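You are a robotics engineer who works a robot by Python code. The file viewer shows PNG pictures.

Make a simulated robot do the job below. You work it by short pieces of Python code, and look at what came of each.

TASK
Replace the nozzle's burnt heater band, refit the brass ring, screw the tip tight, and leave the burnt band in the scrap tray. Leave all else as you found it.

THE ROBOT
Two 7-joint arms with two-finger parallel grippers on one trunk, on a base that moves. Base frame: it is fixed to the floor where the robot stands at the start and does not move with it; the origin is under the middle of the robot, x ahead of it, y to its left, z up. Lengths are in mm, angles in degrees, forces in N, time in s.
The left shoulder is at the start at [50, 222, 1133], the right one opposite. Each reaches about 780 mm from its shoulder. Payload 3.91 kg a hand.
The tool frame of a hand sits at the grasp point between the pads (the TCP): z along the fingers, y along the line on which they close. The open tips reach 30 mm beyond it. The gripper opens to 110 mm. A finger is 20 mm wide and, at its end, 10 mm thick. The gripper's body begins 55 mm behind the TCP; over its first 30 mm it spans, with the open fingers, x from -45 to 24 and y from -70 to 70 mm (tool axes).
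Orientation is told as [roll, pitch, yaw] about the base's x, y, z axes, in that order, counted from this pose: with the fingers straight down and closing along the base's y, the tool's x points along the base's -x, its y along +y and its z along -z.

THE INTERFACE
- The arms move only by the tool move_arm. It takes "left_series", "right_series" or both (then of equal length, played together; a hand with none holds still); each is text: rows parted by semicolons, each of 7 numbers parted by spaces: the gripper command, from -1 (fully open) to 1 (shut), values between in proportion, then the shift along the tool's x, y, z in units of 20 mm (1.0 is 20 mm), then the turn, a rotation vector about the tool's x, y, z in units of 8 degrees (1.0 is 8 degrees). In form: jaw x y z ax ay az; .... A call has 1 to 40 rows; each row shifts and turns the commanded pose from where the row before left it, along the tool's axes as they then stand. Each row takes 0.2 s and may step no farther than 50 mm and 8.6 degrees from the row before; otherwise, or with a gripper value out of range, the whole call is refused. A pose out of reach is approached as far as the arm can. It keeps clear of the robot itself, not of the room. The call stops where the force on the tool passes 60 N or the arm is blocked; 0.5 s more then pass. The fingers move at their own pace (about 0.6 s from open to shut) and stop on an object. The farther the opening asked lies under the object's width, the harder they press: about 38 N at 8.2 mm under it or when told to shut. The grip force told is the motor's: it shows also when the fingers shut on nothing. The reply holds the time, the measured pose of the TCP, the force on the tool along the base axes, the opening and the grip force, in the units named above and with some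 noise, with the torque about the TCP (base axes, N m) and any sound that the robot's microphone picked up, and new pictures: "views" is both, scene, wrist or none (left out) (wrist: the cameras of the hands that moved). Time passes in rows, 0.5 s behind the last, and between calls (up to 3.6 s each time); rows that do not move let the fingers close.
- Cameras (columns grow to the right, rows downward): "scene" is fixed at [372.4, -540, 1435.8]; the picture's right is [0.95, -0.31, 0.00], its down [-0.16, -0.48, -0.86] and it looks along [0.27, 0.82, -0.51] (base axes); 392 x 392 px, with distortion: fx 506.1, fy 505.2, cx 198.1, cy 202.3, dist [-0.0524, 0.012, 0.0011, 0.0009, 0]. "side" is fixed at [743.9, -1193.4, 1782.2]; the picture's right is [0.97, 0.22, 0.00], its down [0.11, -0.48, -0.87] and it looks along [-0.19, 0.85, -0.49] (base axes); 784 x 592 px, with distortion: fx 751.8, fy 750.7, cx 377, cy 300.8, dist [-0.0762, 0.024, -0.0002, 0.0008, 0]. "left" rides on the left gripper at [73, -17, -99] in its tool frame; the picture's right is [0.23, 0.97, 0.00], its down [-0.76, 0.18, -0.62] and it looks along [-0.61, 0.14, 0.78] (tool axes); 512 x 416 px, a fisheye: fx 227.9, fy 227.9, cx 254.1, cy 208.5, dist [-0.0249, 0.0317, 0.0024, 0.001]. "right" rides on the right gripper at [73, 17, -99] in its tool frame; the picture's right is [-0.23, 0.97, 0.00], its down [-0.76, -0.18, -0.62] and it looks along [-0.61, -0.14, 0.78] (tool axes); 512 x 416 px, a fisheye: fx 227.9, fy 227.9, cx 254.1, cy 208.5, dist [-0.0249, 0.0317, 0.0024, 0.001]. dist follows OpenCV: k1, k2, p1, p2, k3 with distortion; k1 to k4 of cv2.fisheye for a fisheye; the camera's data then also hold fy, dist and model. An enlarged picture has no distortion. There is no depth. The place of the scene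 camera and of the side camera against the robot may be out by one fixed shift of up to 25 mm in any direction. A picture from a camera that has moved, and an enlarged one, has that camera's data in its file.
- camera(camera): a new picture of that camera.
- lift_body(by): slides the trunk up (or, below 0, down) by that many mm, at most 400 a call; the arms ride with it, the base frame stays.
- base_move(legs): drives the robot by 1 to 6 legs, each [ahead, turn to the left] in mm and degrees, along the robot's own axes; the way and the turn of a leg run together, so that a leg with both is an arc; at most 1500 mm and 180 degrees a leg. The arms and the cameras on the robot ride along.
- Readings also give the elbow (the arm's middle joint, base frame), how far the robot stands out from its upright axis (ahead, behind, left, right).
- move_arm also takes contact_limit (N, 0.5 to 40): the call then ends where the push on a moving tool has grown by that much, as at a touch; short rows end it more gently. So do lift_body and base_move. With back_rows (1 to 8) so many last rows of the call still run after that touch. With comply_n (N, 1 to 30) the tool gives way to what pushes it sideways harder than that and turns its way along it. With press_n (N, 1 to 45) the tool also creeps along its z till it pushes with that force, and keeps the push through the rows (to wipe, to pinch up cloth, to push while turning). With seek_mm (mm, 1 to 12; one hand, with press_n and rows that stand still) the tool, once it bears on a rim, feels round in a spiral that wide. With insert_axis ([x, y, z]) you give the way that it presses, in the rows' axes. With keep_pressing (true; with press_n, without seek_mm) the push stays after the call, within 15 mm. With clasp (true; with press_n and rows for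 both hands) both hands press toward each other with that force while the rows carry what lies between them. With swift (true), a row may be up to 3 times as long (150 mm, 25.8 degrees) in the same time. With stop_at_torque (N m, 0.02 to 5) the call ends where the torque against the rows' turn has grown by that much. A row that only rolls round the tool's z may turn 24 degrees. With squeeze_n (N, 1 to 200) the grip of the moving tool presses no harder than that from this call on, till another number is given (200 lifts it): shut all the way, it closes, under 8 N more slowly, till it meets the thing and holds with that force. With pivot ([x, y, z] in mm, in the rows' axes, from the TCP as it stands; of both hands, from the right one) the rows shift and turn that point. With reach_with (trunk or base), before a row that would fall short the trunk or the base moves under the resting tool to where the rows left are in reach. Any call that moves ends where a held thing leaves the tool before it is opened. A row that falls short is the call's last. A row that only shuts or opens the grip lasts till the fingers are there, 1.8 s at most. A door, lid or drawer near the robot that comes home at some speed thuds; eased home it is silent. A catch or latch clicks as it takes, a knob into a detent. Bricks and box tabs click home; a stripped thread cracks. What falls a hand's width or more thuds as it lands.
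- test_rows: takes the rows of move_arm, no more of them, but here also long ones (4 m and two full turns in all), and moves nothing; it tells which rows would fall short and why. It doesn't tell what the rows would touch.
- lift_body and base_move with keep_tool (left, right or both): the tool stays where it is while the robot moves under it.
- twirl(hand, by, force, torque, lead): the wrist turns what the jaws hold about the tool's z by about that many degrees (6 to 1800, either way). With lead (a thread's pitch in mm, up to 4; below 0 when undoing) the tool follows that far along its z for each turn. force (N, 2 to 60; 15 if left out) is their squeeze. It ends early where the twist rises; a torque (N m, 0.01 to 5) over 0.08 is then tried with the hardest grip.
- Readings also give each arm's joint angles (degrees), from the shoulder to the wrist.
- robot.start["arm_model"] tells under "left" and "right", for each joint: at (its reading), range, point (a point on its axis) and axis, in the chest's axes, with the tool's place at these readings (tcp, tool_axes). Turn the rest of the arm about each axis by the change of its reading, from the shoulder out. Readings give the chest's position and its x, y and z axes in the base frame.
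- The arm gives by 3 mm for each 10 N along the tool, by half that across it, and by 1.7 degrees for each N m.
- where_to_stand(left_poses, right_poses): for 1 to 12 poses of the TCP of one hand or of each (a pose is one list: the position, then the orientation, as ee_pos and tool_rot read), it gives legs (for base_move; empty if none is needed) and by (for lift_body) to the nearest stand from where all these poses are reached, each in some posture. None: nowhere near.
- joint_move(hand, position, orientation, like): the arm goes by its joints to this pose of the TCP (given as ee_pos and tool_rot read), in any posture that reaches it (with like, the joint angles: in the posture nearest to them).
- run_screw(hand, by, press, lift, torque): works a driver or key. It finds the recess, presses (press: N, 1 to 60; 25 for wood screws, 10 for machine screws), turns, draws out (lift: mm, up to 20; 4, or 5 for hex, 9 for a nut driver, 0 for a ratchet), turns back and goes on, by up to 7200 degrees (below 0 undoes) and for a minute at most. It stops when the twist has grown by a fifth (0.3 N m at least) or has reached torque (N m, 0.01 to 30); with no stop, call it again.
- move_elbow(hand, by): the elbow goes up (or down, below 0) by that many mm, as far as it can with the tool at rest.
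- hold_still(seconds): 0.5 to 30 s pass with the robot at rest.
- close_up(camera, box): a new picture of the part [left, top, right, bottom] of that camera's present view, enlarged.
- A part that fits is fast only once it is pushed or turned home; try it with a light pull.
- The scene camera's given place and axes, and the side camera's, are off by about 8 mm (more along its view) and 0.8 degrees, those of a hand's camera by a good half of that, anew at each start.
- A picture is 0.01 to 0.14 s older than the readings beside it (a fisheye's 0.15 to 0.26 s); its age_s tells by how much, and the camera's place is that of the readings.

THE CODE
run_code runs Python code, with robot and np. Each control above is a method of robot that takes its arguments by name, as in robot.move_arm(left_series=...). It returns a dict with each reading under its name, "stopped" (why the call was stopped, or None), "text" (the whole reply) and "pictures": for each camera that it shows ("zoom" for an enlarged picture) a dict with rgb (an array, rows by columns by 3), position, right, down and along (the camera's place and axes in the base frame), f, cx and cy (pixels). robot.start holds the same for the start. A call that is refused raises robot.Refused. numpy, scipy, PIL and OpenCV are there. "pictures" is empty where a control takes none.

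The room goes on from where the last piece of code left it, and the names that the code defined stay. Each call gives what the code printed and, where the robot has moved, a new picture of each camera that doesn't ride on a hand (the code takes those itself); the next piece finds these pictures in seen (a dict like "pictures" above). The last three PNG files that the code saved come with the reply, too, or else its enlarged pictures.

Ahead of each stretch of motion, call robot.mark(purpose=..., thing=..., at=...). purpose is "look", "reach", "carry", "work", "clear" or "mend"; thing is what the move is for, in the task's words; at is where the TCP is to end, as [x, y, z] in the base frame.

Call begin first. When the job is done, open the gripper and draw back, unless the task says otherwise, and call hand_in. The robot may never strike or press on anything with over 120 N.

Request:
begin()

```text
The code runs in /workdir/runs/start0.
clock: 0.0
left_ee_pos: [318.1, 247.7, 1178.7]
left_tool_rot: [-0.1, 0.0, 0.0]
left_contact_force: [0.8, 0.2, 0.0]
left_moment: [-0.02, 0.05, 0.03]
left_opening: 110.0
left_gripper_force: 0.1
left_joint angles: [-7.3, 134.3, 36.1, 112.9, -40.4, 91.3, -138.9]
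left_elbow: [93.6, 423.7, 1345.3]
right_ee_pos: [279.3, -3.2, 1177.4]
right_tool_rot: [0.1, 0.0, 0.0]
right_contact_force: [0.0, 0.8, -0.7]
right_moment: [0.03, -0.04, 0.0]
right_opening: 110.0
right_gripper_force: 0.1
right_joint angles: [108.7, 9.8, -60.6, 103.3, -62.0, 115.2, -75.2]
right_elbow: [325.9, -257.0, 1239.3]
trunk travel left (down, up): [-375.0, 107.0]
robot x, y, heading: [0.9, 3.2, -0.1]
stands out: [392.0, 293.0, 502.0, 316.0]
chest position: [-0.6, -0.1, 1133.4]
chest axes: [[1.0, 0.0, 0.0], [0.0, 1.0, 0.0], [0.0, 0.0, 1.0]]
at 0 s; pictures: scene, side
```

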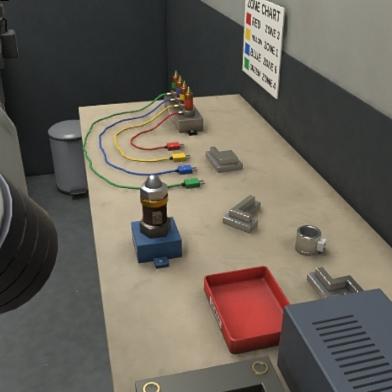

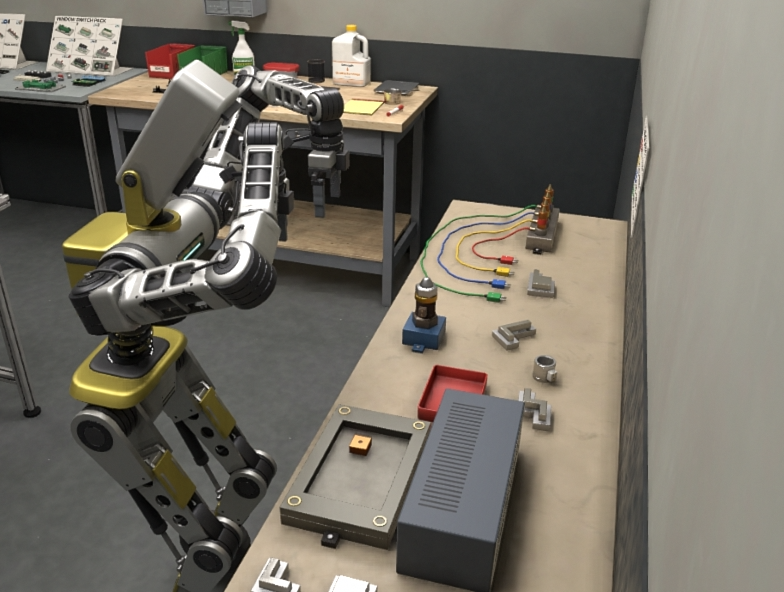

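```python
from PIL import Image
import json
print(robot.start.keys())
print(json.dumps(robot.start["arm_model"], default=str))
def save(p,name):
    Image.fromarray(np.array(p['rgb']).astype(np.uint8)).save(name)
z1=robot.close_up(camera="scene", box=[115,165,195,275]); save(z1['pictures']['zoom'],'z1.png')
z2=robot.close_up(camera="scene", box=[275,205,345,275]); save(z2['pictures']['zoom'],'z2.png')
z3=robot.close_up(camera="side", box=[380,265,480,365]); save(z3['pictures']['zoom'],'z3.png')
print(z1['text'])
print({k:v for k,v in z1['pictures']['zoom'].items() if k!='rgb'}, z1['pictures']['zoom']['rgb'].shape)
```

```text
dict_keys(['stopped', 'text', 'clock', 'left_ee_pos', 'left_tool_rot', 'left_contact_force', 'left_moment', 'left_opening', 'left_gripper_force', 'left_joint angles', 'left_elbow', 'right_ee_pos', 'right_tool_rot', 'right_contact_force', 'right_moment', 'right_opening', 'right_gripper_force', 'right_joint angles', 'right_elbow', 'trunk travel left (down, up)', 'robot x, y, heading', 'stands out', 'chest position', 'chest axes', 'pictures', 'arm_model'])
{"left": {"at": [-7.25, 134.26, 36.14, 112.85, -40.41, 91.32, -138.89], "range": [[-66.0, 170.0], [-23.0, 147.0], [-147.0, 147.0], [2.0, 144.0], [-164.0, 164.0], [-115.0, 115.0], [-172.0, 172.0]], "point": [[50.0, 157.8, 0.0], [50.0, 222.2, 0.0], [57.9, 286.2, 61.8], [93.3, 427.1, 212.4], [171.0, 376.5, 229.8], [318.5, 247.8, 234.3], [318.5, 247.8, 179.3]], "axis": [[0.0, -1.0, 0.0], [0.992, 0.0, -0.1263], [-0.0881, -0.7161, -0.6924], [0.512, 0.5637, -0.6482], [-0.7532, 0.6574, -0.0233], [0.6576, 0.7534, -0.0002], [0.0, 0.0002, 1.0]], "slides": [false, false, false, false, false, false, false], "tcp": [318.5, 247.8, 44.3], "tool_axes": [[-1.0, 0.0001, 0.0], [0.0001, 1.0, -0.0002], [0.0, -0.0002, -1.0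]]}, "right": {"at": [108.68, 9.83, -60.58, 103.33, -61.97, 115.16, -75.17], "range": [[-66.0, 170.0], [-23.0, 147.0], [-147.0, 147.0], [2.0, 144.0], [-164.0, 164.0], [-115.0, 115.0], [-172.0, 172.0]], "point": [[50.0, -157.8, 0.0], [50.0, -222.2, 0.0], [133.3, -237.5, 28.2], [327.5, -255.9, 104.2], [324.2, -174.6, 152.0], [279.0, -3.4, 235.5], [279.0, -3.3, 180.5]], "axis": [[0.0, -1.0, 0.0], [0.3203, 0.0, -0.9473], [0.9334, -0.1707, 0.3156], [-0.3584, -0.484, 0.7983], [-0.2312, 0.8745, 0.4264], [-0.9668, -0.2554, -0.0004], [0.0, 0.0014, -1.0]], "slides": [false, false, false, false, false, false, false], "tcp": [279.0, -3.1, 45.5], "tool_axes": [[-1.0, 0.0006, 0.0], [0.0006, 1.0, 0.0014], [0.0, 0.0014, -1.0]]}}
3.55 times; it has an f, cx and cy of its own
{'position': array([ 372.4, -540. , 1435.8]), 'right': array([ 0.9514, -0.3081,  0.    ]), 'down': array([-0.1566, -0.4837, -0.8611]), 'along': array([ 0.2653,  0.8192, -0.5084]), 'f': 1796.6, 'cx': 349.4, 'cy': 132.8, 'age_s': 0.039} (392, 392, 3)
at 0 s; pictures: z1.png, z2.png, z3.png
```

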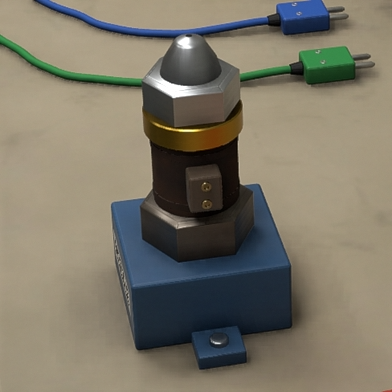

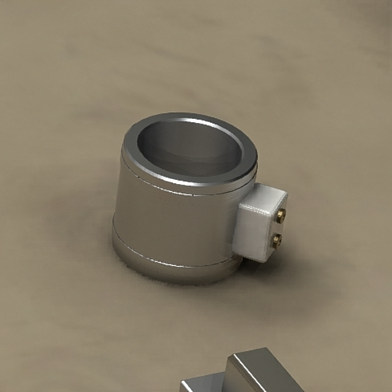

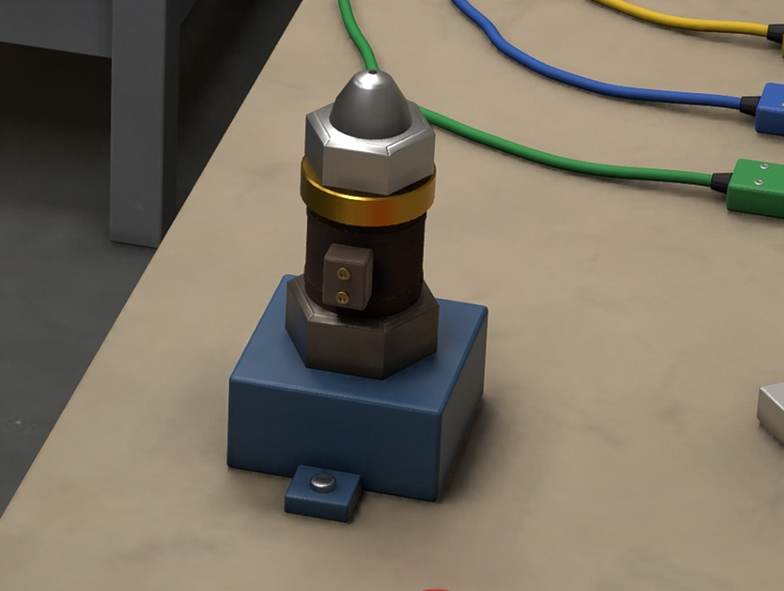

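```python
Z={}
Z['sc_noz']=z1['pictures']['zoom'];Z['sc_new']=z2['pictures']['zoom'];Z['si_noz']=z3['pictures']['zoom']
z=robot.close_up(camera="side", box=[400,300,600,450]); Z['si_mid']=z['pictures']['zoom']; save(Z['si_mid'],'z1.png')
l=robot.camera(camera='left'); r=robot.camera(camera='right')
Z['l0']=l['pictures']['left'];Z['r0']=r['pictures']['right']
save(Z['l0'],'l.png');save(Z['r0'],'r.png')
print({k:v for k,v in Z['r0'].items() if k!='rgb'})
print({k:v for k,v in robot.start['pictures']['side'].items() if k!='rgb'})
```

```text
{'position': array([ 205.2,   13.6, 1277.8]), 'right': array([0.2272, 0.9738, 0.0021]), 'down': array([ 0.7622, -0.1791,  0.6222]), 'along': array([ 0.6062, -0.1397, -0.7829]), 'f': 227.9, 'cx': 254.1, 'cy': 208.5, 'fy': 227.9, 'dist': array([-0.0249,  0.0317,  0.0024,  0.001 ]), 'model': 'fisheye', 'age_s': 0.237}
{'position': array([  743.9, -1193.4,  1782.2]), 'right': array([0.9749, 0.2225, 0.    ]), 'down': array([ 0.1099, -0.4816, -0.8695]), 'along': array([-0.1934,  0.8477, -0.494 ]), 'f': 751.8, 'cx': 377.0, 'cy': 300.8, 'fy': 750.7, 'dist': array([-0.0762,  0.024 , -0.0002,  0.0008,  0.    ]), 'model': 'radial', 'age_s': 0.017}
at 0 s; pictures: z1.png, l.png, r.png
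```

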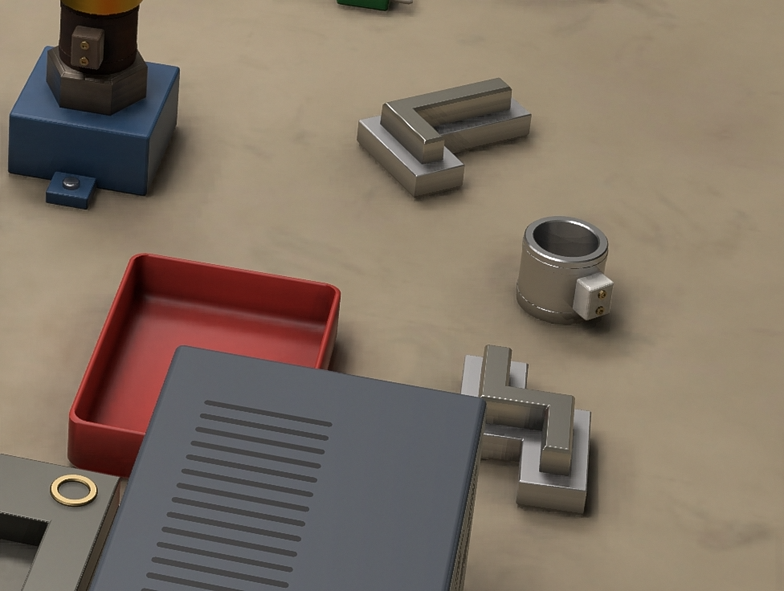

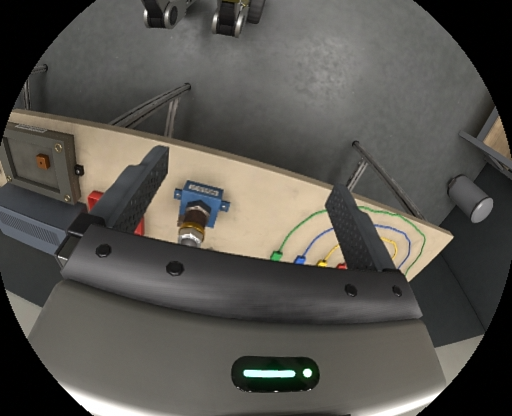

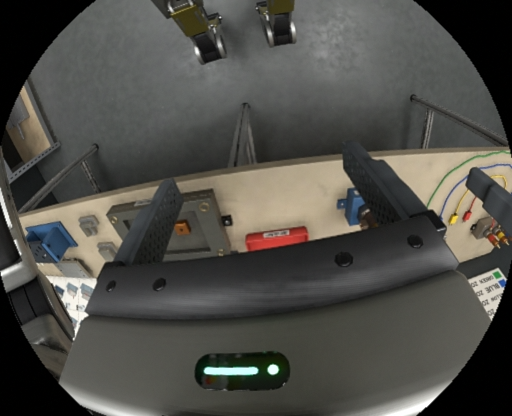

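```python
import cv2
from scipy.spatial.transform import Rotation as Rot
from scipy.optimize import least_squares
def ray(p,u,v):
    f=p['f']; fy=p.get('fy',f)
    if 'dist' in p and p.get('model')=='fisheye':
        K=np.array([[f,0,p['cx']],[0,fy,p['cy']],[0,0,1.]])
        xd=(u-p['cx'])/f; yd=(v-p['cy'])/fy; td=np.hypot(xd,yd); t=td; k=p['dist']
        for _ in range(30): t=td/(1+k[0]*t**2+k[1]*t**4+k[2]*t**6+k[3]*t**8)
        d=np.array([np.sin(t)*xd/max(td,1e-9),np.sin(t)*yd/max(td,1e-9),np.cos(t)])
    elif 'dist' in p:
        K=np.array([[f,0,p['cx']],[0,fy,p['cy']],[0,0,1.]])
        x=cv2.undistortPoints(np.array([[[u,v]]],float),K,np.array(p['dist'],float))[0,0]
        d=np.array([x[0],x[1],1])
    else: d=np.array([(u-p['cx'])/f,(v-p['cy'])/fy,1])
    w=d[0]*np.array(p['right'])+d[1]*np.array(p['down'])+d[2]*np.array(p['along'])
    return np.array(p['position'],float), w/np.linalg.norm(w)
def proj(p,X):
    X=np.atleast_2d(np.array(X,float))-np.array(p['position'])
    c=np.stack([X@np.array(p['right']),X@np.array(p['down']),X@np.array(p['along'])],1)
    f=p['f']; fy=p.get('fy',f)
    if p.get('model')=='fisheye':
        r=np.hypot(c[:,0],c[:,1]); t=np.arctan2(r,c[:,2]); k=p['dist']
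        td=t*(1+k[0]*t**2+k[1]*t**4+k[2]*t**6+k[3]*t**8)
        return np.stack([p['cx']+f*td*c[:,0]/r,p['cy']+fy*td*c[:,1]/r],1)
    x=c[:,0]/c[:,2]; y=c[:,1]/c[:,2]
    if 'dist' in p:
        k1,k2,p1,p2,k3=p['dist']; r2=x*x+y*y; g=1+k1*r2+k2*r2**2+k3*r2**3
        x,y=x*g+2*p1*x*y+p2*(r2+2*x*x), y*g+p1*(r2+2*y*y)+2*p2*x*y
    return np.stack([p['cx']+f*x,p['cy']+fy*y],1)
def tri(obs):
    A=np.zeros((3,3));b=np.zeros(3);R=[]
    for p,u,v in obs:
        o,d=ray(p,u,v);M=np.eye(3)-np.outer(d,d);A+=M;b+=M@o;R.append((o,M))
    X=np.linalg.solve(A,b)
    return X.round(1),[round(float(np.linalg.norm(M@(X-o))),1) for o,M in R]
def onz(p,u,v,z):
    o,d=ray(p,u,v);return (o+d*(z-o[2])/d[2]).round(1)
def zoom(cam,box,name=None,key=None):
    z=robot.close_up(camera=cam,box=[int(b) for b in box])['pictures']['zoom']
    if name: save(z,name)
    if key: Z[key]=z
    return z
zoom('left',[160,170,245,255],'z1.png','l_noz')
zoom('right',[235,200,320,270],'z2.png','r_tray')
zoom('right',[325,175,395,245],'z3.png','r_noz')
print('tip top',tri([(Z['sc_noz'],189,35),(Z['si_noz'],373,70)]))
print('block top front right',tri([(Z['sc_noz'],291,262),(Z['si_noz'],442,412)]))
print('block top front left',tri([(Z['sc_noz'],134,286),(Z['si_noz'],231,378)]))
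print('block bot front right',tri([(Z['sc_noz'],291,326),(Z['si_noz'],437,501)]))
print('block bot front left',tri([(Z['sc_noz'],137,350),(Z['si_noz'],228,466)]))
print('screw',tri([(Z['sc_noz'],218,339),(Z['si_noz'],323,480)]))
print('band top centre',tri([(Z['sc_new'],190,148),(Z['si_mid'],566,238)]))
```

```text
tip top (array([ 533.5,  204. , 1041.2]), [1.1, 1.1])
block top front right (array([570. , 163.7, 927.6]), [2.5, 2.5])
block top front left (array([491.6, 165.5, 929.6]), [2.0, 2.0])
block bot front right (array([569.6, 165. , 887.8]), [2.2, 2.2])
block bot front left (array([490.9, 167.2, 890.1]), [1.9, 1.9])
screw (array([528.9, 153. , 898.3]), [1.8, 1.8])
band top centre (array([796.7, 119.1, 924.1]), [2.5, 2.5])
at 0 s; pictures: z1.png, z2.png, z3.png
```

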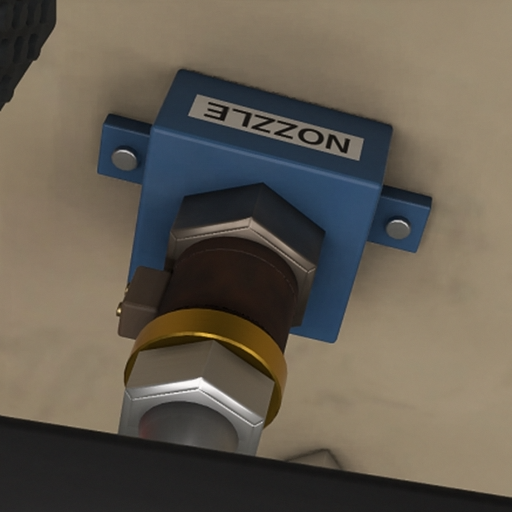

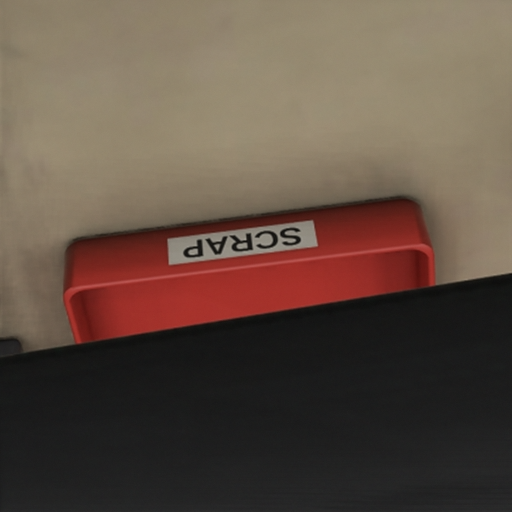

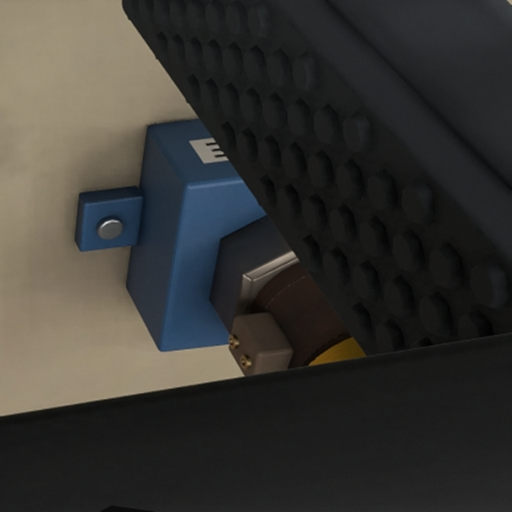

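```python
L,R_=Z['l_noz'],Z['r_noz']
print('screw',tri([(L,124,158),(R_,110,227)]), tri([(Z['sc_noz'],218,339),(Z['si_noz'],323,480)]))
print('top -x-y',tri([(L,153,127),(R_,187,184)]), tri([(Z['sc_noz'],134,286),(Z['si_noz'],231,378)]))
print('bot -x-y',tri([(L,181,69),(R_,148,125)]), tri([(Z['sc_noz'],137,350),(Z['si_noz'],228,466)]))
print('all', tri([(L,153,127),(R_,187,184),(Z['sc_noz'],134,286),(Z['si_noz'],231,378)]))
for z in (925,930,935):
    print(z,[onz(L,*q,z) for q in [(153,127),(383,184),(334,342)]],[onz(R_,*q,z) for q in [(187,184),(162,350)]])
z=zoom('scene',[125,168,185,228],'z1.png','sc_noz2')
z=zoom('side',[400,272,452,324],'z2.png','si_noz2')
z=zoom('side',[520,345,570,395],'z3.png','si_new')
```

```text
screw (array([530.6, 135.8, 907.8]), [2.8, 2.8]) (array([528.9, 153. , 898.3]), [1.8, 1.8])
top -x-y (array([494.7, 151.6, 934.6]), [2.9, 2.9]) (array([491.6, 165.5, 929.6]), [2.0, 2.0])
bot -x-y (array([496.1, 151.7, 896.7]), [2.8, 2.8]) (array([490.9, 167.2, 890.1]), [1.9, 1.9])
all (array([491.9, 151.9, 938.2]), [3.0, 3.3, 3.6, 2.6])
925 [array([505.5, 148.6, 925. ]), array([511.5, 226.9, 925. ]), array([590.6, 219.2, 925. ])] [array([499., 155., 925.]), array([577.1, 150.2, 925. ])]
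930 [array([501.7, 149.8, 930. ]), array([507.7, 227. , 930. ]), array([585.7, 219.4, 930. ])] [array([494.8, 153. , 930. ]), array([571.8, 148.3, 930. ])]
935 [array([498. , 150.9, 935. ]), array([503.9, 227. , 935. ]), array([580.8, 219.5, 935. ])] [array([490.6, 151. , 935. ]), array([566.6, 146.3, 935. ])]
at 0 s; pictures: z1.png, z2.png, z3.png
```

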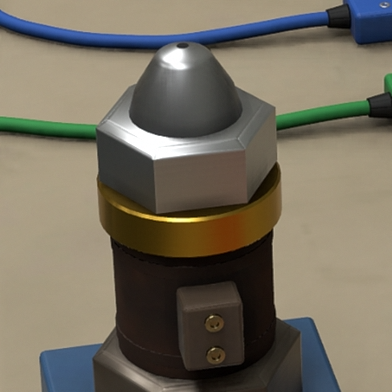

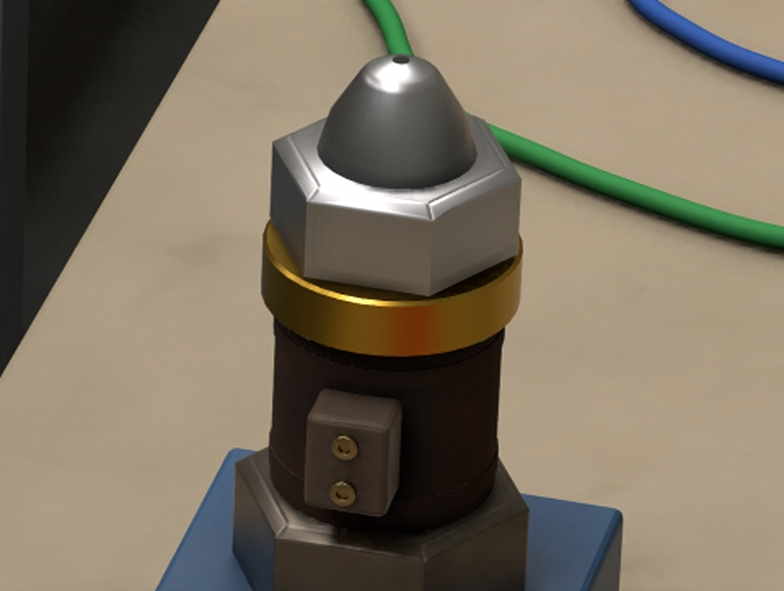

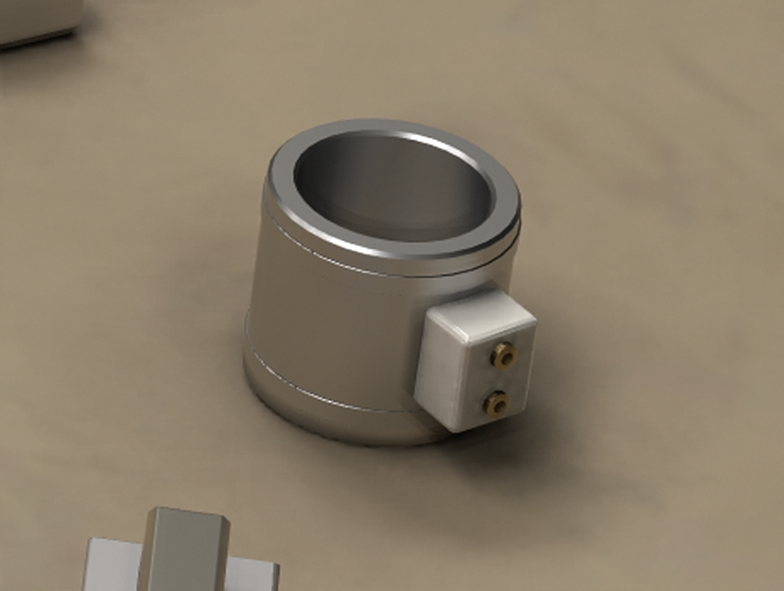

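```python
z=zoom('side',[290,130,390,230],'z1.png','si_grip')
S0=robot.start['pictures']['side'];C0=robot.start['pictures']['scene']
for nm,q in dict(edge1=(453,200),edge2=(340,403),edge3=(228,588),back1=(627,221),back2=(614,585)).items(): print(nm,onz(S0,*q,889))
M=Z['si_mid']
print('tray rim',[onz(M,*q,920) for q in [(133,254),(341,287),(68,423)]])
print('tray rim scene',[onz(C0,*q,920) for q in [(204,277),(268,265),(230,343)]])
print('tray', tri([(M,135,255),(C0,205,277)]),tri([(M,339,288),(C0,268,266)]),tri([(M,70,423),(C0,231,342)]))
print(proj(Z['si_grip'],[[318.1,247.7+55,1148.7],[318.1,247.7-55,1148.7],[279.3,-3.2+55,1147.4],[279.3,-3.2-55,1147.4]]))
z=zoom('left',[120,130,200,210],'z2.png','l_f1')
z=zoom('left',[305,170,385,250],'z3.png','l_f2')
```

```text
edge1 [ 484.6 1021.7  889. ]
edge2 [413.7 -69.1 889. ]
edge3 [ 371.3 -531.6  889. ]
back1 [1015.1  977.   889. ]
back2 [ 917.9 -403.1  889. ]
tray rim [array([577.5,  55.7, 920. ]), array([685.8,  50. , 920. ]), array([569.7, -91.6, 920. ])]
tray rim scene [array([577.8,  63.6, 920. ]), array([688.7,  60.6, 920. ]), array([566.4, -82.3, 920. ])]
tray (array([578.6,  61.5, 918.3]), [2.4, 2.4]) (array([685.4,  53.6, 920.2]), [2.9, 2.9]) (array([569.7, -77. , 911.8]), [2.7, 2.7])
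[[392.1871857  433.82333972]
 [310.61098473 548.37532601]
 [ 78.95264733 708.77713893]
 [-36.22691767 859.25747823]]
at 0 s; pictures: z1.png, z2.png, z3.png
```

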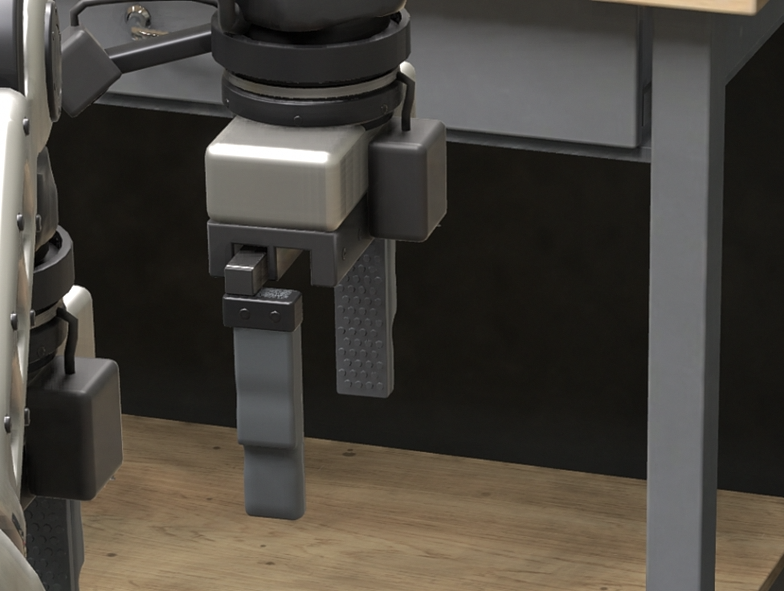

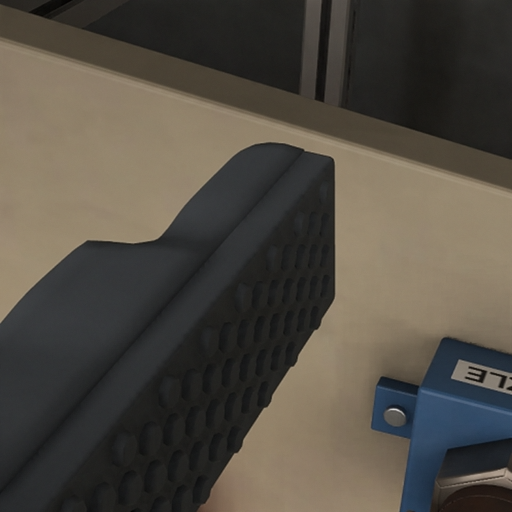

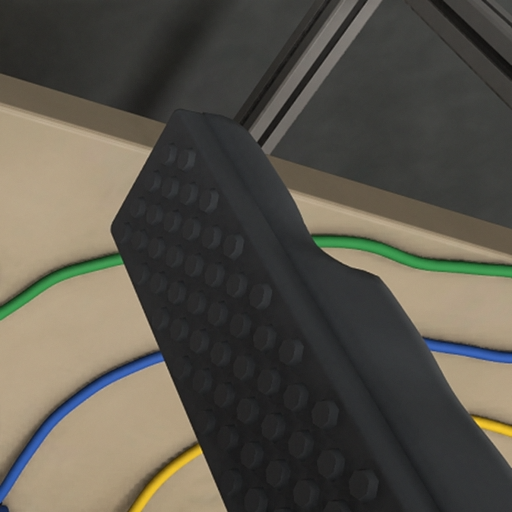

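```python
R0=np.diag([-1.,1,-1])
def Rtool(rpy): return Rot.from_euler('xyz',rpy,degrees=True).as_matrix()@R0
st=robot.start
def tp(rd,h,p): return np.array(rd[h+'_ee_pos'])+np.atleast_2d(p)@Rtool(rd[h+'_tool_rot']).T
print(proj(Z['l_f1'],tp(st,'left',[[10,-55,30],[-10,-55,30]])))
print(proj(Z['l_f2'],tp(st,'left',[[10,55,30],[-10,55,30]])))
z=zoom('right',[125,160,205,240],'z2.png','r_f1')
z=zoom('right',[325,125,405,205],'z3.png','r_f2')
print(proj(Z['r_f1'],tp(st,'right',[[10,-55,30],[-10,-55,30]])))
print(proj(Z['r_f2'],tp(st,'right',[[10,55,30],[-10,55,30]])))
print(proj(Z['si_grip'],tp(st,'left',[[10,55,30],[-10,55,30],[10,-65,30],[-10,-65,30]])))
for k in ['l_f1','l_f2','r_f1']: print({a:b for a,b in Z[k].items() if a!='rgb'})
```

```text
[[368.51728747 166.27221059]
 [368.28405533 308.85997349]]
[[191.07588268 101.78212617]
 [122.76329307 224.75890017]]
[[335.95555207 154.57864871]
 [401.32637481 276.59461185]]
[[ 58.3406622  204.76594765]
 [ 57.88609918 332.63067243]]
[[366.62806661 431.87102395]
 [417.74471369 436.35839764]
 [275.57903679 556.68955566]
 [329.80694282 561.77940705]]
{'position': array([ 244.8,  228.6, 1276. ]), 'right': array([-2.275e-01,  9.738e-01, -4.000e-04]), 'down': array([0.7607, 0.1781, 0.6242]), 'along': array([ 0.6078,  0.1417, -0.7813]), 'f': 1107.3, 'cx': 780.2, 'cy': 480.3, 'age_s': 0.192}
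{'position': array([ 244.8,  228.6, 1276. ]), 'right': array([-2.275e-01,  9.738e-01, -4.000e-04]), 'down': array([0.7607, 0.1781, 0.6242]), 'along': array([ 0.6078,  0.1417, -0.7813]), 'f': 1182.9, 'cx': -269.0, 'cy': 246.6, 'age_s': 0.192}
{'position': array([ 205.2,   13.6, 1277.8]), 'right': array([0.2272, 0.9738, 0.0021]), 'down': array([ 0.7622, -0.1791,  0.6222]), 'along': array([ 0.6062, -0.1397, -0.7829]), 'f': 1184.5, 'cx': 771.8, 'cy': 307.4, 'age_s': 0.237}
at 0 s; pictures: z2.png, z3.png
```

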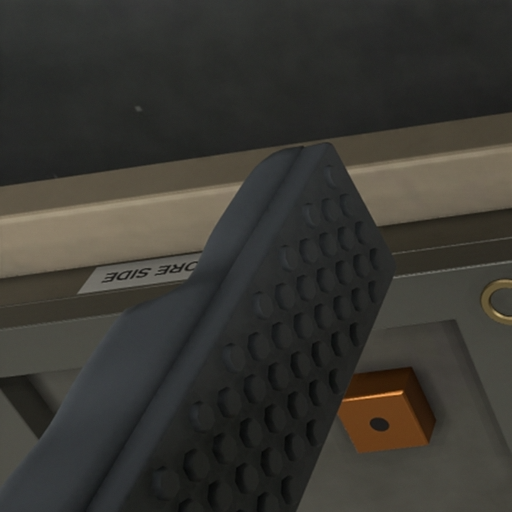

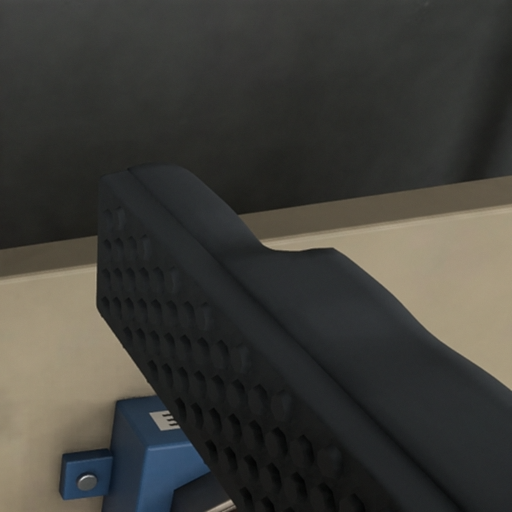

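```python
for i in range(4):
    l=robot.camera(camera='left'); p=l['pictures']['left']
    print(list(l.keys()) if i==0 else '', p['position'],p['right'],p['along'])
for i in range(3):
    l=robot.camera(camera='right'); p=l['pictures']['right']
    print(p['position'],p['right'],p['along'])
print(l['text'])
t=robot.test_rows(left_series="0 -10 -3 5 0 0 0"); print(t['text'])
for lp,rp in [([[533,190,1025,0,0,0],[533,190,1100,0,0,0]],[[533,190,1000,0,0,0],[533,190,1100,0,0,0],[800,105,930,0,0,0],[800,105,1050,0,0,0],[630,-20,940,0,0,0]])]:
    print(robot.where_to_stand(left_poses=lp,right_poses=rp))
    print(robot.where_to_stand(left_poses=rp,right_poses=lp))
    print(robot.where_to_stand(left_poses=rp))
```

```text
['stopped', 'text', 'taken', 'pictures'] [ 244.8  228.6 1276. ] [-2.275e-01  9.738e-01 -4.000e-04] [ 0.6078  0.1417 -0.7813]
 [ 244.8  228.6 1276. ] [-2.275e-01  9.738e-01 -4.000e-04] [ 0.6078  0.1417 -0.7813]
 [ 244.8  228.6 1276. ] [-2.275e-01  9.738e-01 -4.000e-04] [ 0.6078  0.1417 -0.7813]
 [ 244.8  228.6 1276. ] [-2.275e-01  9.738e-01 -4.000e-04] [ 0.6078  0.1417 -0.7813]
[ 205.2   13.6 1277.8] [0.2272 0.9738 0.0021] [ 0.6062 -0.1397 -0.7829]
[ 205.2   13.6 1277.8] [0.2272 0.9738 0.0021] [ 0.6062 -0.1397 -0.7829]
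[ 205.2   13.6 1277.8] [0.2272 0.9738 0.0021] [ 0.6062 -0.1397 -0.7829]
taken
left hand would fall short: row 1 (row 1: joint 1, 2 at its end (1 is at the shoulder); short by 7.0 mm and 0.0 degrees; another posture of the arm reaches the last pose; with reach_with the robot looks for a place from which the rows are in reach)
{'stopped': None, 'text': 'legs: [[0.0, 26.6], [167.7, 0.0], [0.0, 3.4]]\nby: 100.0', 'legs': [[0.0, 26.6], [167.7, 0.0], [0.0, 3.4]], 'by': 100.0, 'pictures': {}}
{'stopped': None, 'text': 'legs: [[0.0, 45.0], [318.2, 0.0], [0.0, -75.0]]\nby: 0.0', 'legs': [[0.0, 45.0], [318.2, 0.0], [0.0, -75.0]], 'by': 0.0, 'pictures': {}}
{'stopped': None, 'text': 'legs: [[150.0, 0.0], [0.0, -60.0]]\nby: -100.0', 'legs': [[150.0, 0.0], [0.0, -60.0]], 'by': -100.0, 'pictures': {}}
at 0 s; pictures: scene, side
```

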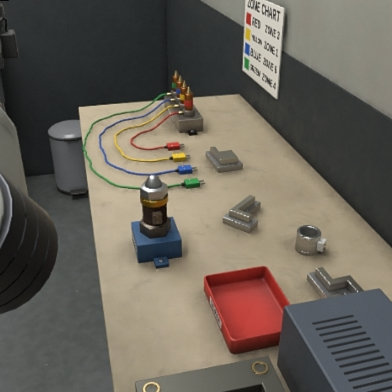

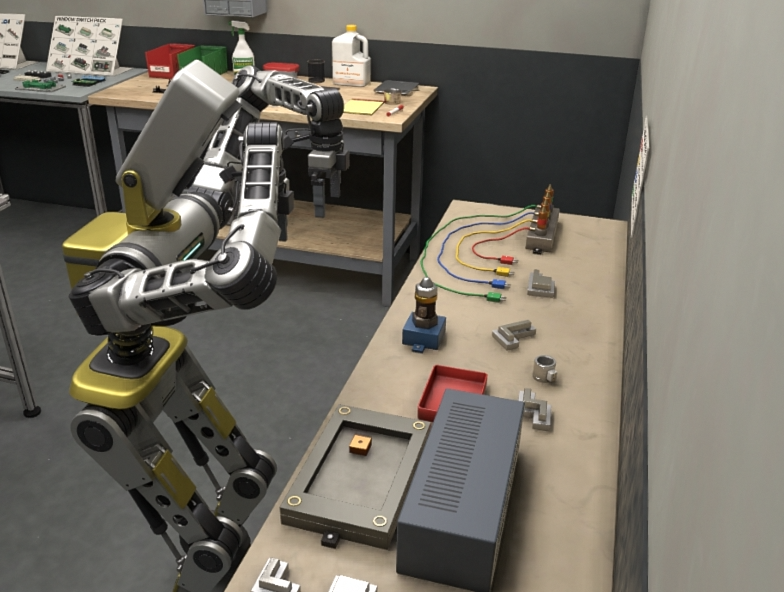

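```python
Z['S0']=S0;Z['C0']=C0
camof={'sc_noz':'C','sc_new':'C','sc_noz2':'C','C0':'C','si_noz':'S','si_mid':'S','si_noz2':'S','si_new':'S','si_grip':'S','S0':'S',
       'l0':'L','l_noz':'L','l_f1':'L','l_f2':'L','r0':'R','r_noz':'R','r_tray':'R','r_f1':'R','r_f2':'R'}
def corr(p,c,shift=np.zeros(3)):
    Rc=np.stack([p['right'],p['down'],p['along']],1).astype(float)
    U,_,Vt=np.linalg.svd(Rc);Rc=U@Vt
    q={k:v for k,v in p.items()}
    q['position']=np.array(p['position'])+Rc@c[:3]+shift
    Rn=Rc@Rot.from_rotvec(np.radians(c[3:6])).as_matrix()
    q['right'],q['down'],q['along']=Rn[:,0],Rn[:,1],Rn[:,2]
    return q
def hexp(P,cx,cy,Rr,a0,k,z): 
    a=np.radians(a0+60*k); return [cx+Rr*np.cos(a),cy+Rr*np.sin(a),z]
def blk(P,sx,sy,z):
    a=np.radians(P['byaw']);return [P['nx']+sx*np.cos(a)-sy*np.sin(a),P['ny']+sx*np.sin(a)+sy*np.cos(a),z]
P0=dict(nx=533,ny=190,zt=895,zb=935,bh=39,byaw=-2,scr=50,zs=904,ztip=1047,hR=27,ha=-60,hz1=1020,hz0=1000,bx=800,by=105,bz=935)
tipf=lambda k,z:(lambda P:hexp(P,P['nx'],P['ny'],P['hR'],P['ha'],k,P[z]))
bf=lambda sx,sy,z:(lambda P:blk(P,sx*P['bh'],sy*P['bh'],P[z]))
fx=lambda X:(lambda P:X)
OBS=[]
def ob(k,u,v,fn,s=2.): OBS.append((k,u,v,fn,s))
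tt=lambda P:[P['nx'],P['ny'],P['ztip']]
ob('sc_noz2',182,45,tt);ob('si_noz2',401,60,tt)
for (u,v),k in zip([(96,130),(155,159),(245,150),(276,109)],[-2,-1,0,1]): ob('sc_noz2',u,v,tipf(k,'hz1'))
for (u,v),k in zip([(99,178),(157,209),(247,201),(277,157)],[-2,-1,0,1]): ob('sc_noz2',u,v,tipf(k,'hz0'))
for (u,v),k in zip([(272,144),(308,202),(430,221),(521,178)],[-2,-1,0,1]): ob('si_noz2',u,v,tipf(k,'hz1'),3)
for (u,v),k in zip([(270,217),(304,278),(430,295),(518,250)],[-2,-1,0,1]): ob('si_noz2',u,v,tipf(k,'hz0'),3)
ob('sc_noz',292,262,bf(1,-1,'zb'));ob('si_noz',443,413,bf(1,-1,'zb'));ob('r_noz',161,351,bf(1,-1,'zb'))
ob('sc_noz',133,287,bf(-1,-1,'zb'));ob('si_noz',229,379,bf(-1,-1,'zb'));ob('l_noz',152,126,bf(-1,-1,'zb'));ob('r_noz',187,184,bf(-1,-1,'zb'))
ob('l_noz',384,184,bf(-1,1,'zb'));ob('l_noz',335,343,bf(1,1,'zb'));ob('si_noz',488,306,bf(1,1,'zb'));ob('sc_noz',111,202,bf(-1,1,'zb'));ob('si_noz',285,274,bf(-1,1,'zb'))
ob('sc_noz',292,327,bf(1,-1,'zt'));ob('si_noz',438,502,bf(1,-1,'zt'));ob('r_noz',126,286,bf(1,-1,'zt'))
ob('sc_noz',136,351,bf(-1,-1,'zt'));ob('si_noz',227,467,bf(-1,-1,'zt'));ob('l_noz',180,68,bf(-1,-1,'zt'));ob('r_noz',147,124,bf(-1,-1,'zt'));ob('l_noz',393,124,bf(-1,1,'zt'))
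sf=lambda s:(lambda P:blk(P,0,s*P['scr'],P['zs']))
ob('sc_noz',218,339,sf(-1));ob('si_noz',323,480,sf(-1));ob('l_noz',124,158,sf(-1));ob('r_noz',110,227,sf(-1));ob('l_noz',398,228,sf(1))
nb=lambda P:[P['bx'],P['by'],P['bz']]
ob('sc_new',190,148,nb);ob('si_new',393,186,nb,3)
for k,h,pts in [('l_f1','left',[((334,157),[10,-55,30]),((336,303),[-10,-55,30])]),('l_f2','left',[((177,107),[10,55,30]),((110,230),[-10,55,30])]),
                ('r_f1','right',[((329,141),[10,-55,30]),((395,263),[-10,-55,30])]),('r_f2','right',[((101,175),[10,55,30]),((97,308),[-10,55,30])])]:
    for (u,v),X in pts: ob(k,u,v,fx(tp(st,h,X)[0]),7)
for (u,v),X in [((336,394),[10,55,30]),((387,398),[-10,55,30]),((245,516),[10,-65,30]),((298,520),[-10,-65,30])]: ob('si_grip',u,v,fx(tp(st,'left',X)[0]),5)
def solve(P0,OBS,verbose=True,extra=None):
    names=list(P0);cams=['C','S','L','R']
    def unpack(x):
        P=dict(zip(names,x[:len(names)]));y=x[len(names):]
        return P,{c:y[6*i:6*i+6] for i,c in enumerate(cams)},y[24:27]
    def res(x):
        P,C,sh=unpack(x);r=[];cache={}
        for k,u,v,fn,s in OBS:
            if k not in cache: cache[k]=corr(Z[k],C[camof[k]],sh if camof[k] in 'CS' else np.zeros(3))
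            r+=list((proj(cache[k],fn(P))[0]-[u,v])/s)
        for c in cams:
            r+=list(C[c][:3]/(5 if c in 'CS' else 3))+list(C[c][3:]/(0.5 if c in 'CS' else 0.3))
        r+=list(sh/12)
        if extra: r+=list(extra(P))
        return np.array(r)
    x0=np.r_[[P0[n] for n in names],np.zeros(27)]
    s=least_squares(res,x0,loss='soft_l1',f_scale=2)
    P,C,sh=unpack(s.x);cov=np.linalg.pinv(s.jac.T@s.jac);sd=np.sqrt(np.diag(cov))
    if verbose:
        print({n:(round(float(P[n]),1),round(float(sd[i]),1)) for i,n in enumerate(names)})
        for c in cams: print(c,C[c].round(2))
        print(sh.round(1),'rms',np.sqrt(np.mean(s.fun**2)))
        for i,o in enumerate(OBS):
            e=s.fun[2*i:2*i+2]
            if np.abs(e).max()>2: print('  ',o[:3],(e*o[4]).round(1))
    return P,C,sh
P,CC,SH=solve(P0,OBS)
def cp(k): return corr(Z[k],CC[camof[k]],SH if camof[k] in 'CS' else np.zeros(3))
print('knees',tri([(cp('l0'),168,18),(cp('r0'),210,52)]),tri([(cp('l0'),228,28),(cp('r0'),280,38)]))
print('table feet',tri([(cp('l0'),188,87),(cp('r0'),246,104)]),tri([(cp('l0'),356,143),(cp('r0'),413,98)]))
for nm,q in dict(edge1=(453,200),edge2=(340,403),edge3=(228,588)).items(): print(nm,onz(cp('S0'),*q,P['zt']))
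```

```text
{'nx': (548.8, 1.7), 'ny': (188.1, 1.3), 'zt': (881.5, 2.3), 'zb': (919.8, 2.0), 'bh': (39.5, 0.3), 'byaw': (-4.4, 0.3), 'scr': (52.2, 0.5), 'zs': (890.8, 2.3), 'ztip': (1032.5, 1.4), 'hR': (23.9, 0.2), 'ha': (-64.2, 0.6), 'hz1': (1011.0, 1.5), 'hz0': (995.7, 1.6), 'bx': (811.0, 3.4), 'by': (98.8, 3.4), 'bz': (918.7, 2.7)}
C [ 2.19  1.46 -2.9  -0.04  0.42  0.14]
S [ 0.54  0.54  2.1  -0.01  0.26 -0.13]
L [ 2.32  0.47  3.17  0.36  0.23 -0.25]
R [-2.09  1.19  7.65 -0.11 -0.02  0.24]
[  7.6 -13.5  -8. ] rms 0.5224565933217301
knees (array([ 140.9, -149.4,  301.7]), [7.4, 7.4]) (array([161.9, 117.6, 413.5]), [2.9, 2.9])
table feet (array([478. , -93.8, -24.1]), [4.1, 4.1]) (array([569. , 983. , -24.3]), [2.7, 2.7])
edge1 [ 502.7 1008.4  881.5]
edge2 [429.2 -82.3 881.5]
edge3 [ 385.8 -543.9  881.5]
at 0 s; pictures: none, as the robot has not moved
```

```python
z=zoom('side',[40,290,380,590],'z1.png','si_legs');camof['si_legs']='S'
z=zoom('right',[140,0,320,180],'z2.png','r_legs');camof['r_legs']='R'
z=zoom('left',[100,0,280,180],'z3.png','l_legs');camof['l_legs']='L'
```

```text
at 0 s; pictures: z1.png, z2.png, z3.png
```

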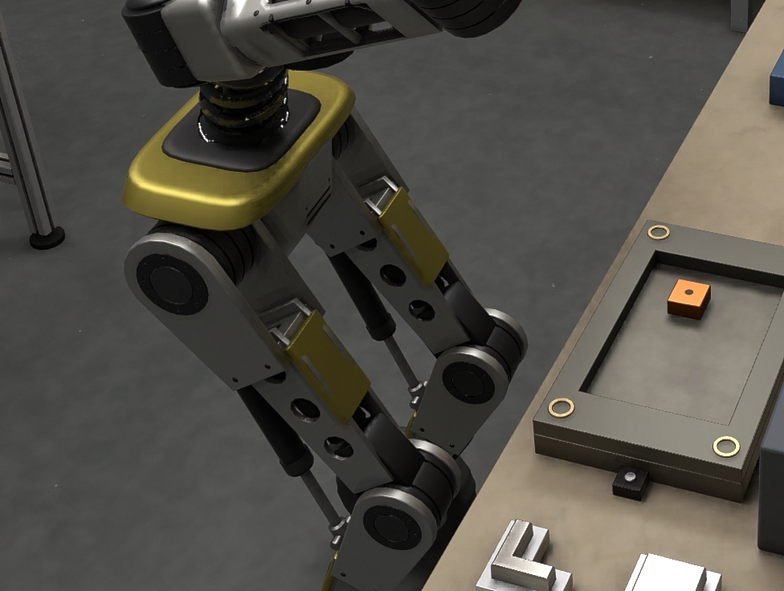

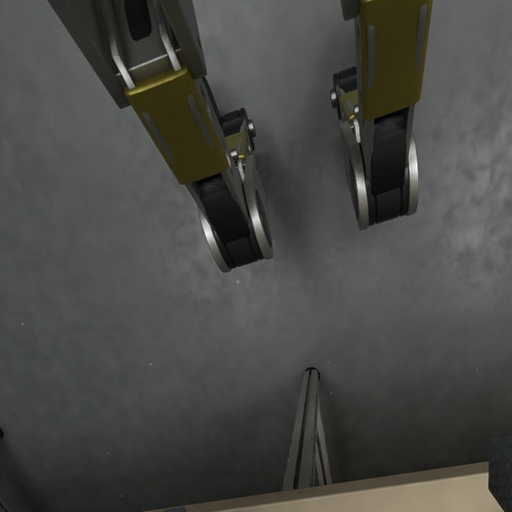

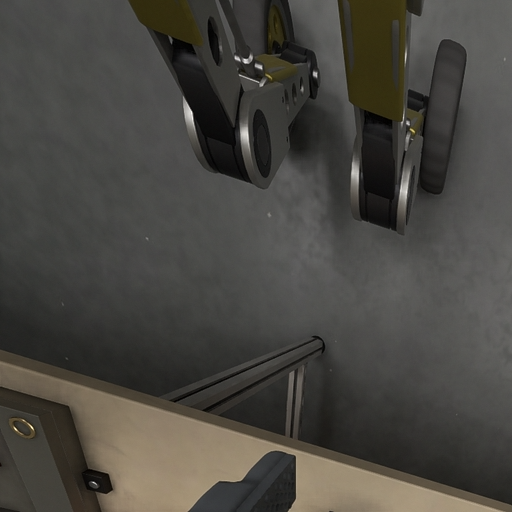

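```python
print('R knee front',tri([(cp('r_legs'),246,264),(cp('l_legs'),240,180)]))
print('L knee front',tri([(cp('r_legs'),388,222),(cp('l_legs'),380,230)]))
print('foot',tri([(cp('r_legs'),312,374),(cp('l_legs'),318,344)]))
print('floor speck',tri([(cp('r_legs'),237,281),(cp('l_legs'),268,214)]),tri([(cp('r_legs'),150,364),(cp('l_legs'),147,238)]))
def ony(p,u,v,y):
    o,d=ray(p,u,v);return (o+d*(y-o[1])/d[1]).round(1)
print('side: knee',ony(cp('si_legs'),440,520,-175),ony(cp('si_legs'),510,380,95),'hip',ony(cp('si_legs'),255,225,-190),ony(cp('si_legs'),355,100,190))
AM=st['arm_model']
def fk(h,q):
    m=AM[h];Rm=np.eye(3);t=np.zeros(3);el=None
    for i in range(7):
        a=np.array(m['axis'][i]);a=a/np.linalg.norm(a);p=np.array(m['point'][i])
        if i==3: el=Rm@p+t
        Ri=Rot.from_rotvec(a*np.radians(q[i]-m['at'][i])).as_matrix()
        t=Rm@(p-Ri@p)+t;Rm=Rm@Ri
    return Rm@np.array(m['tcp'])+t,Rm@np.array(m['tool_axes']).T,el
def ik(h,pos,yaw,stand,q0,zc=1133.4,w=0.02):
    Rz=Rot.from_euler('z',stand[2],degrees=True).as_matrix()
    p=Rz.T@(np.array(pos)-[stand[0],stand[1],zc]);Rt=Rz.T@Rtool([0,0,yaw])
    rg=np.array(AM[h]['range']);q0=np.clip(q0,rg[:,0]+.1,rg[:,1]-.1)
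    def res(q):
        a,b,_=fk(h,q);lim=np.maximum(0,15-np.minimum(q-rg[:,0],rg[:,1]-q))
        return np.r_[a-p,5*np.degrees(Rot.from_matrix(Rt.T@b).as_rotvec()),w*0.2*(q-q0)[:6],w*lim]
    s=least_squares(res,q0,bounds=(rg[:,0],rg[:,1]))
    return s.x,np.linalg.norm(s.fun[:6]),Rz@fk(h,s.x)[2]+[stand[0],stand[1],zc]
def arc(a,th):
    t=np.radians(th);return (a*np.sin(t)/t,a*(1-np.cos(t))/t,th) if th else (a,0,0)
np.set_printoptions(suppress=True,linewidth=170)
for stand,zc in [(arc(200,25),1133),(arc(200,25),1220),(arc(190,30),1220)]:
    print('stand',np.round(stand),zc)
    q=np.array(AM['left']['at'])
    for pos,yaw in [([500,200,1130],-4),([545,188,1030],-4),([545,188,1030],120),([545,188,1030],236),([545,188,1100],236),([520,380,1100],236)]:
        q,e,el=ik('left',pos,yaw,stand,q,zc);print(' L',pos,yaw,q.round(),round(e,1),el.round())
    q=np.array(AM['right']['at'])
    for pos,yaw in [([545,188,1100],45),([545,188,1010],45),([545,188,970],90),([630,120,920],45),([635,-25,930],90),([810,100,1000],60),([810,100,920],60),([810,100,920],120)]:
        q,e,el=ik('right',pos,yaw,stand,q,zc);print(' R',pos,yaw,q.round(),round(e,1),el.round())
```

```text
R knee front (array([ 188.3, -131.3,  399.1]), [3.3, 3.3])
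L knee front (array([193.9, 120.2, 432.1]), [0.5, 0.5])
foot (array([481.6, -97.6, -18.8]), [2.5, 2.5])
floor speck (array([ 207.8, -234.5,   -9.8]), [3.5, 3.5]) (array([ 337.8, -572.3,  -24.5]), [5.5, 5.5])
side: knee [ 203.4 -175.   490.1] [184.8  95.  445.3] hip [  53.  -190.   887.7] [-31.7 190.  784.6]
stand [194.  43.  25.] 1133
 L [500, 200, 1130] -4 [ -57.  147.   90.  113.  -58.   88. -128.] 64.0 [ 282.  490. 1274.]
 L [545, 188, 1030] -4 [ -66.  147.   81.  116.  -71.   76. -128.] 89.4 [ 300.  498. 1236.]
 L [545, 188, 1030] 120 [-66. 147.  81. 116. -71.  76.  -4.] 89.4 [ 300.  498. 1236.]
 L [545, 188, 1030] 236 [-66. 147.  81. 116. -71.  76. 112.] 89.3 [ 300.  498. 1236.]
 L [545, 188, 1100] 236 [-64. 147.  90. 112. -65.  85. 111.] 91.6 [ 297.  496. 1246.]
 L [520, 380, 1100] 236 [-55. 142.  72.  96. -63.  92.  85.] 0.0 [ 260.  504. 1270.]
 R [545, 188, 1100] 45 [ 108.   18.  -82.   97.  -71.  101. -118.] 0.0 [ 611.  -86. 1227.]
 R [545, 188, 1010] 45 [ 100.   19.  -88.  103.  -80.   93. -115.] 0.0 [ 623.  -89. 1182.]
 R [545, 188, 970] 90 [  94.   19.  -90.  105.  -85.   91. -160.] 0.0 [ 626.  -89. 1156.]
 R [630, 120, 920] 45 [  90.   35.  -94.  104.  -91.   86. -131.] 0.0 [ 630. -168. 1131.]
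 R [635, -25, 930] 90 [ 119.   55. -128.  128.  -90.   71. -172.] 43.8 [ 584. -278. 1212.]
 R [810, 100, 1000] 60 [  95.   31.  -88.   69.  -90.   94. -172.] 37.1 [ 630. -148. 1158.]
 R [810, 100, 920] 60 [  91.   31.  -97.   70.  -90.   83. -172.] 34.6 [ 631. -147. 1136.]
 R [810, 100, 920] 120 [ 118.   23. -147.  105. -109.   38. -172.] 174.6 [ 607. -125. 1251.]
stand [194.  43.  25.] 1220
 L [500, 200, 1130] -4 [ -66.  147.   85.  119.  -69.   81. -124.] 58.7 [ 300.  498. 1324.]
 L [545, 188, 1030] -4 [ -66.  147.   68.  120.  -77.   63. -128.] 101.4 [ 301.  500. 1319.]
 L [545, 188, 1030] 120 [-66. 147.  68. 120. -77.  63.  -4.] 101.4 [ 301.  500. 1319.]
 L [545, 188, 1030] 236 [-66. 147.  68. 120. -77.  63. 112.] 101.4 [ 301.  500. 1319.]
 L [545, 188, 1100] 236 [-66. 147.  79. 117. -72.  73. 112.] 90.4 [ 300.  499. 1322.]
 L [520, 380, 1100] 236 [-57. 142.  60. 102. -66.  77.  86.] 0.0 [ 267.  507. 1346.]
 R [545, 188, 1100] 45 [  93.   18.  -80.  103.  -85.  100. -114.] 0.0 [ 626.  -84. 1237.]
 R [545, 188, 1010] 45 [  84.   19.  -87.  105.  -95.   92. -115.] 0.0 [ 626.  -89. 1191.]
 R [545, 188, 970] 90 [  83.   19.  -94.  104.  -98.   86. -160.] 0.0 [ 625.  -88. 1183.]
 R [630, 120, 920] 45 [  78.   33.  -96.  100. -102.   80. -132.] 0.0 [ 625. -163. 1166.]
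 R [635, -25, 930] 90 [ 117.   45. -147.  122.  -97.   50. -172.] 25.3 [ 602. -235. 1304.]
 R [810, 100, 1000] 60 [  91.   31.  -98.   69.  -90.   82. -172.] 34.6 [ 631. -146. 1221.]
 R [810, 100, 920] 60 [  86.   28. -106.   66.  -90.   71. -172.] 36.4 [ 630. -135. 1197.]
 R [810, 100, 920] 120 [ 107.   22. -147.   97. -116.   34. -172.] 156.2 [ 624. -115. 1284.]
stand [181.  49.  30.] 1220
 L [500, 200, 1130] -4 [ -66.  147.   85.  119.  -69.   77. -129.] 93.6 [ 248.  511. 1324.]
 L [545, 188, 1030] -4 [ -66.  147.   69.  120.  -77.   60. -132.] 138.1 [ 248.  513. 1319.]
 L [545, 188, 1030] 120 [-66. 147.  69. 120. -77.  60.  -8.] 138.0 [ 248.  513. 1319.]
 L [545, 188, 1030] 236 [-66. 147.  69. 120. -77.  60. 108.] 138.0 [ 248.  513. 1319.]
 L [545, 188, 1100] 236 [-66. 147.  79. 117. -72.  70. 107.] 127.4 [ 248.  512. 1322.]
 L [520, 380, 1100] 236 [-66. 147.  71.  97. -71.  82.  86.] 12.5 [ 248.  513. 1320.]
 R [545, 188, 1100] 45 [  93.   27.  -80.  108.  -84.  100. -113.] 0.0 [ 631.  -82. 1236.]
 R [545, 188, 1010] 45 [  84.   28.  -87.  109.  -95.   92. -114.] 0.0 [ 631.  -87. 1191.]
 R [545, 188, 970] 90 [  82.   27.  -92.  108.  -99.   87. -159.] 0.0 [ 630.  -87. 1180.]
 R [630, 120, 920] 45 [  77.   42.  -94.  103. -103.   80. -132.] 0.0 [ 626. -163. 1165.]
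 R [635, -25, 930] 90 [ 117.   56. -147.  124. -101.   55. -172.] 30.0 [ 598. -244. 1286.]
 R [810, 100, 1000] 60 [  91.   39.  -98.   73.  -90.   82. -172.] 33.4 [ 633. -145. 1223.]
 R [810, 100, 920] 60 [  87.   36. -107.   70.  -90.   70. -172.] 34.8 [ 633. -132. 1200.]
 R [810, 100, 920] 120 [ 106.   30. -147.   99. -118.   37. -172.] 156.8 [ 628. -111. 1277.]
at 0 s; pictures: none, as the robot has not moved
```

```python
robot.mark(purpose="reach",thing="nozzle tip",at=[436,162,1177])
rd=robot.base_move(legs=[[190,26]])
print(rd['text'])
def snap(cam,key,name=None):
    p=robot.camera(camera=cam)['pictures'][cam];Z[key]=p;camof[key]={'left':'L','right':'R','scene':'C','side':'S'}[cam]
    if name: save(p,name)
    return p
snap('left','l1','l.png');snap('right','r1','r.png')
print(Z['r1']['position'],Z['l1']['position'])
```

```text
clock: 2.0
left_ee_pos: [362.8, 405.1, 1178.1]
left_tool_rot: [0.0, 0.0, 26.0]
left_contact_force: [1.0, -0.9, 0.0]
left_moment: [-0.03, 0.01, -0.01]
left_opening: 110.0
left_gripper_force: 0.1
left_joint angles: [-7.2, 134.2, 36.2, 112.8, -40.4, 91.4, -138.9]
left_elbow: [78.6, 469.2, 1344.1]
right_ee_pos: [436.5, 161.5, 1177.6]
right_tool_rot: [0.1, 0.1, 25.9]
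right_contact_force: [-0.2, 0.5, 0.2]
right_moment: [0.04, 0.01, 0.01]
right_opening: 110.0
right_gripper_force: 0.0
right_joint angles: [108.7, 9.8, -60.6, 103.3, -62.0, 115.1, -75.2]
right_elbow: [591.4, -44.0, 1237.4]
trunk travel left (down, up): [-375.0, 107.0]
robot x, y, heading: [181.3, 43.9, 25.9]
stands out: [393.0, 293.0, 502.0, 315.0]
chest position: [183.5, 42.1, 1133.2]
chest axes: [[0.8995, 0.437, -0.0003], [-0.437, 0.8995, -0.0001], [0.0002, 0.0002, 1.0]]
[ 362.6  144.6 1277.5] [ 303.2  356.7 1276.2]
at 2 s; pictures: scene, side, l.png, r.png
```

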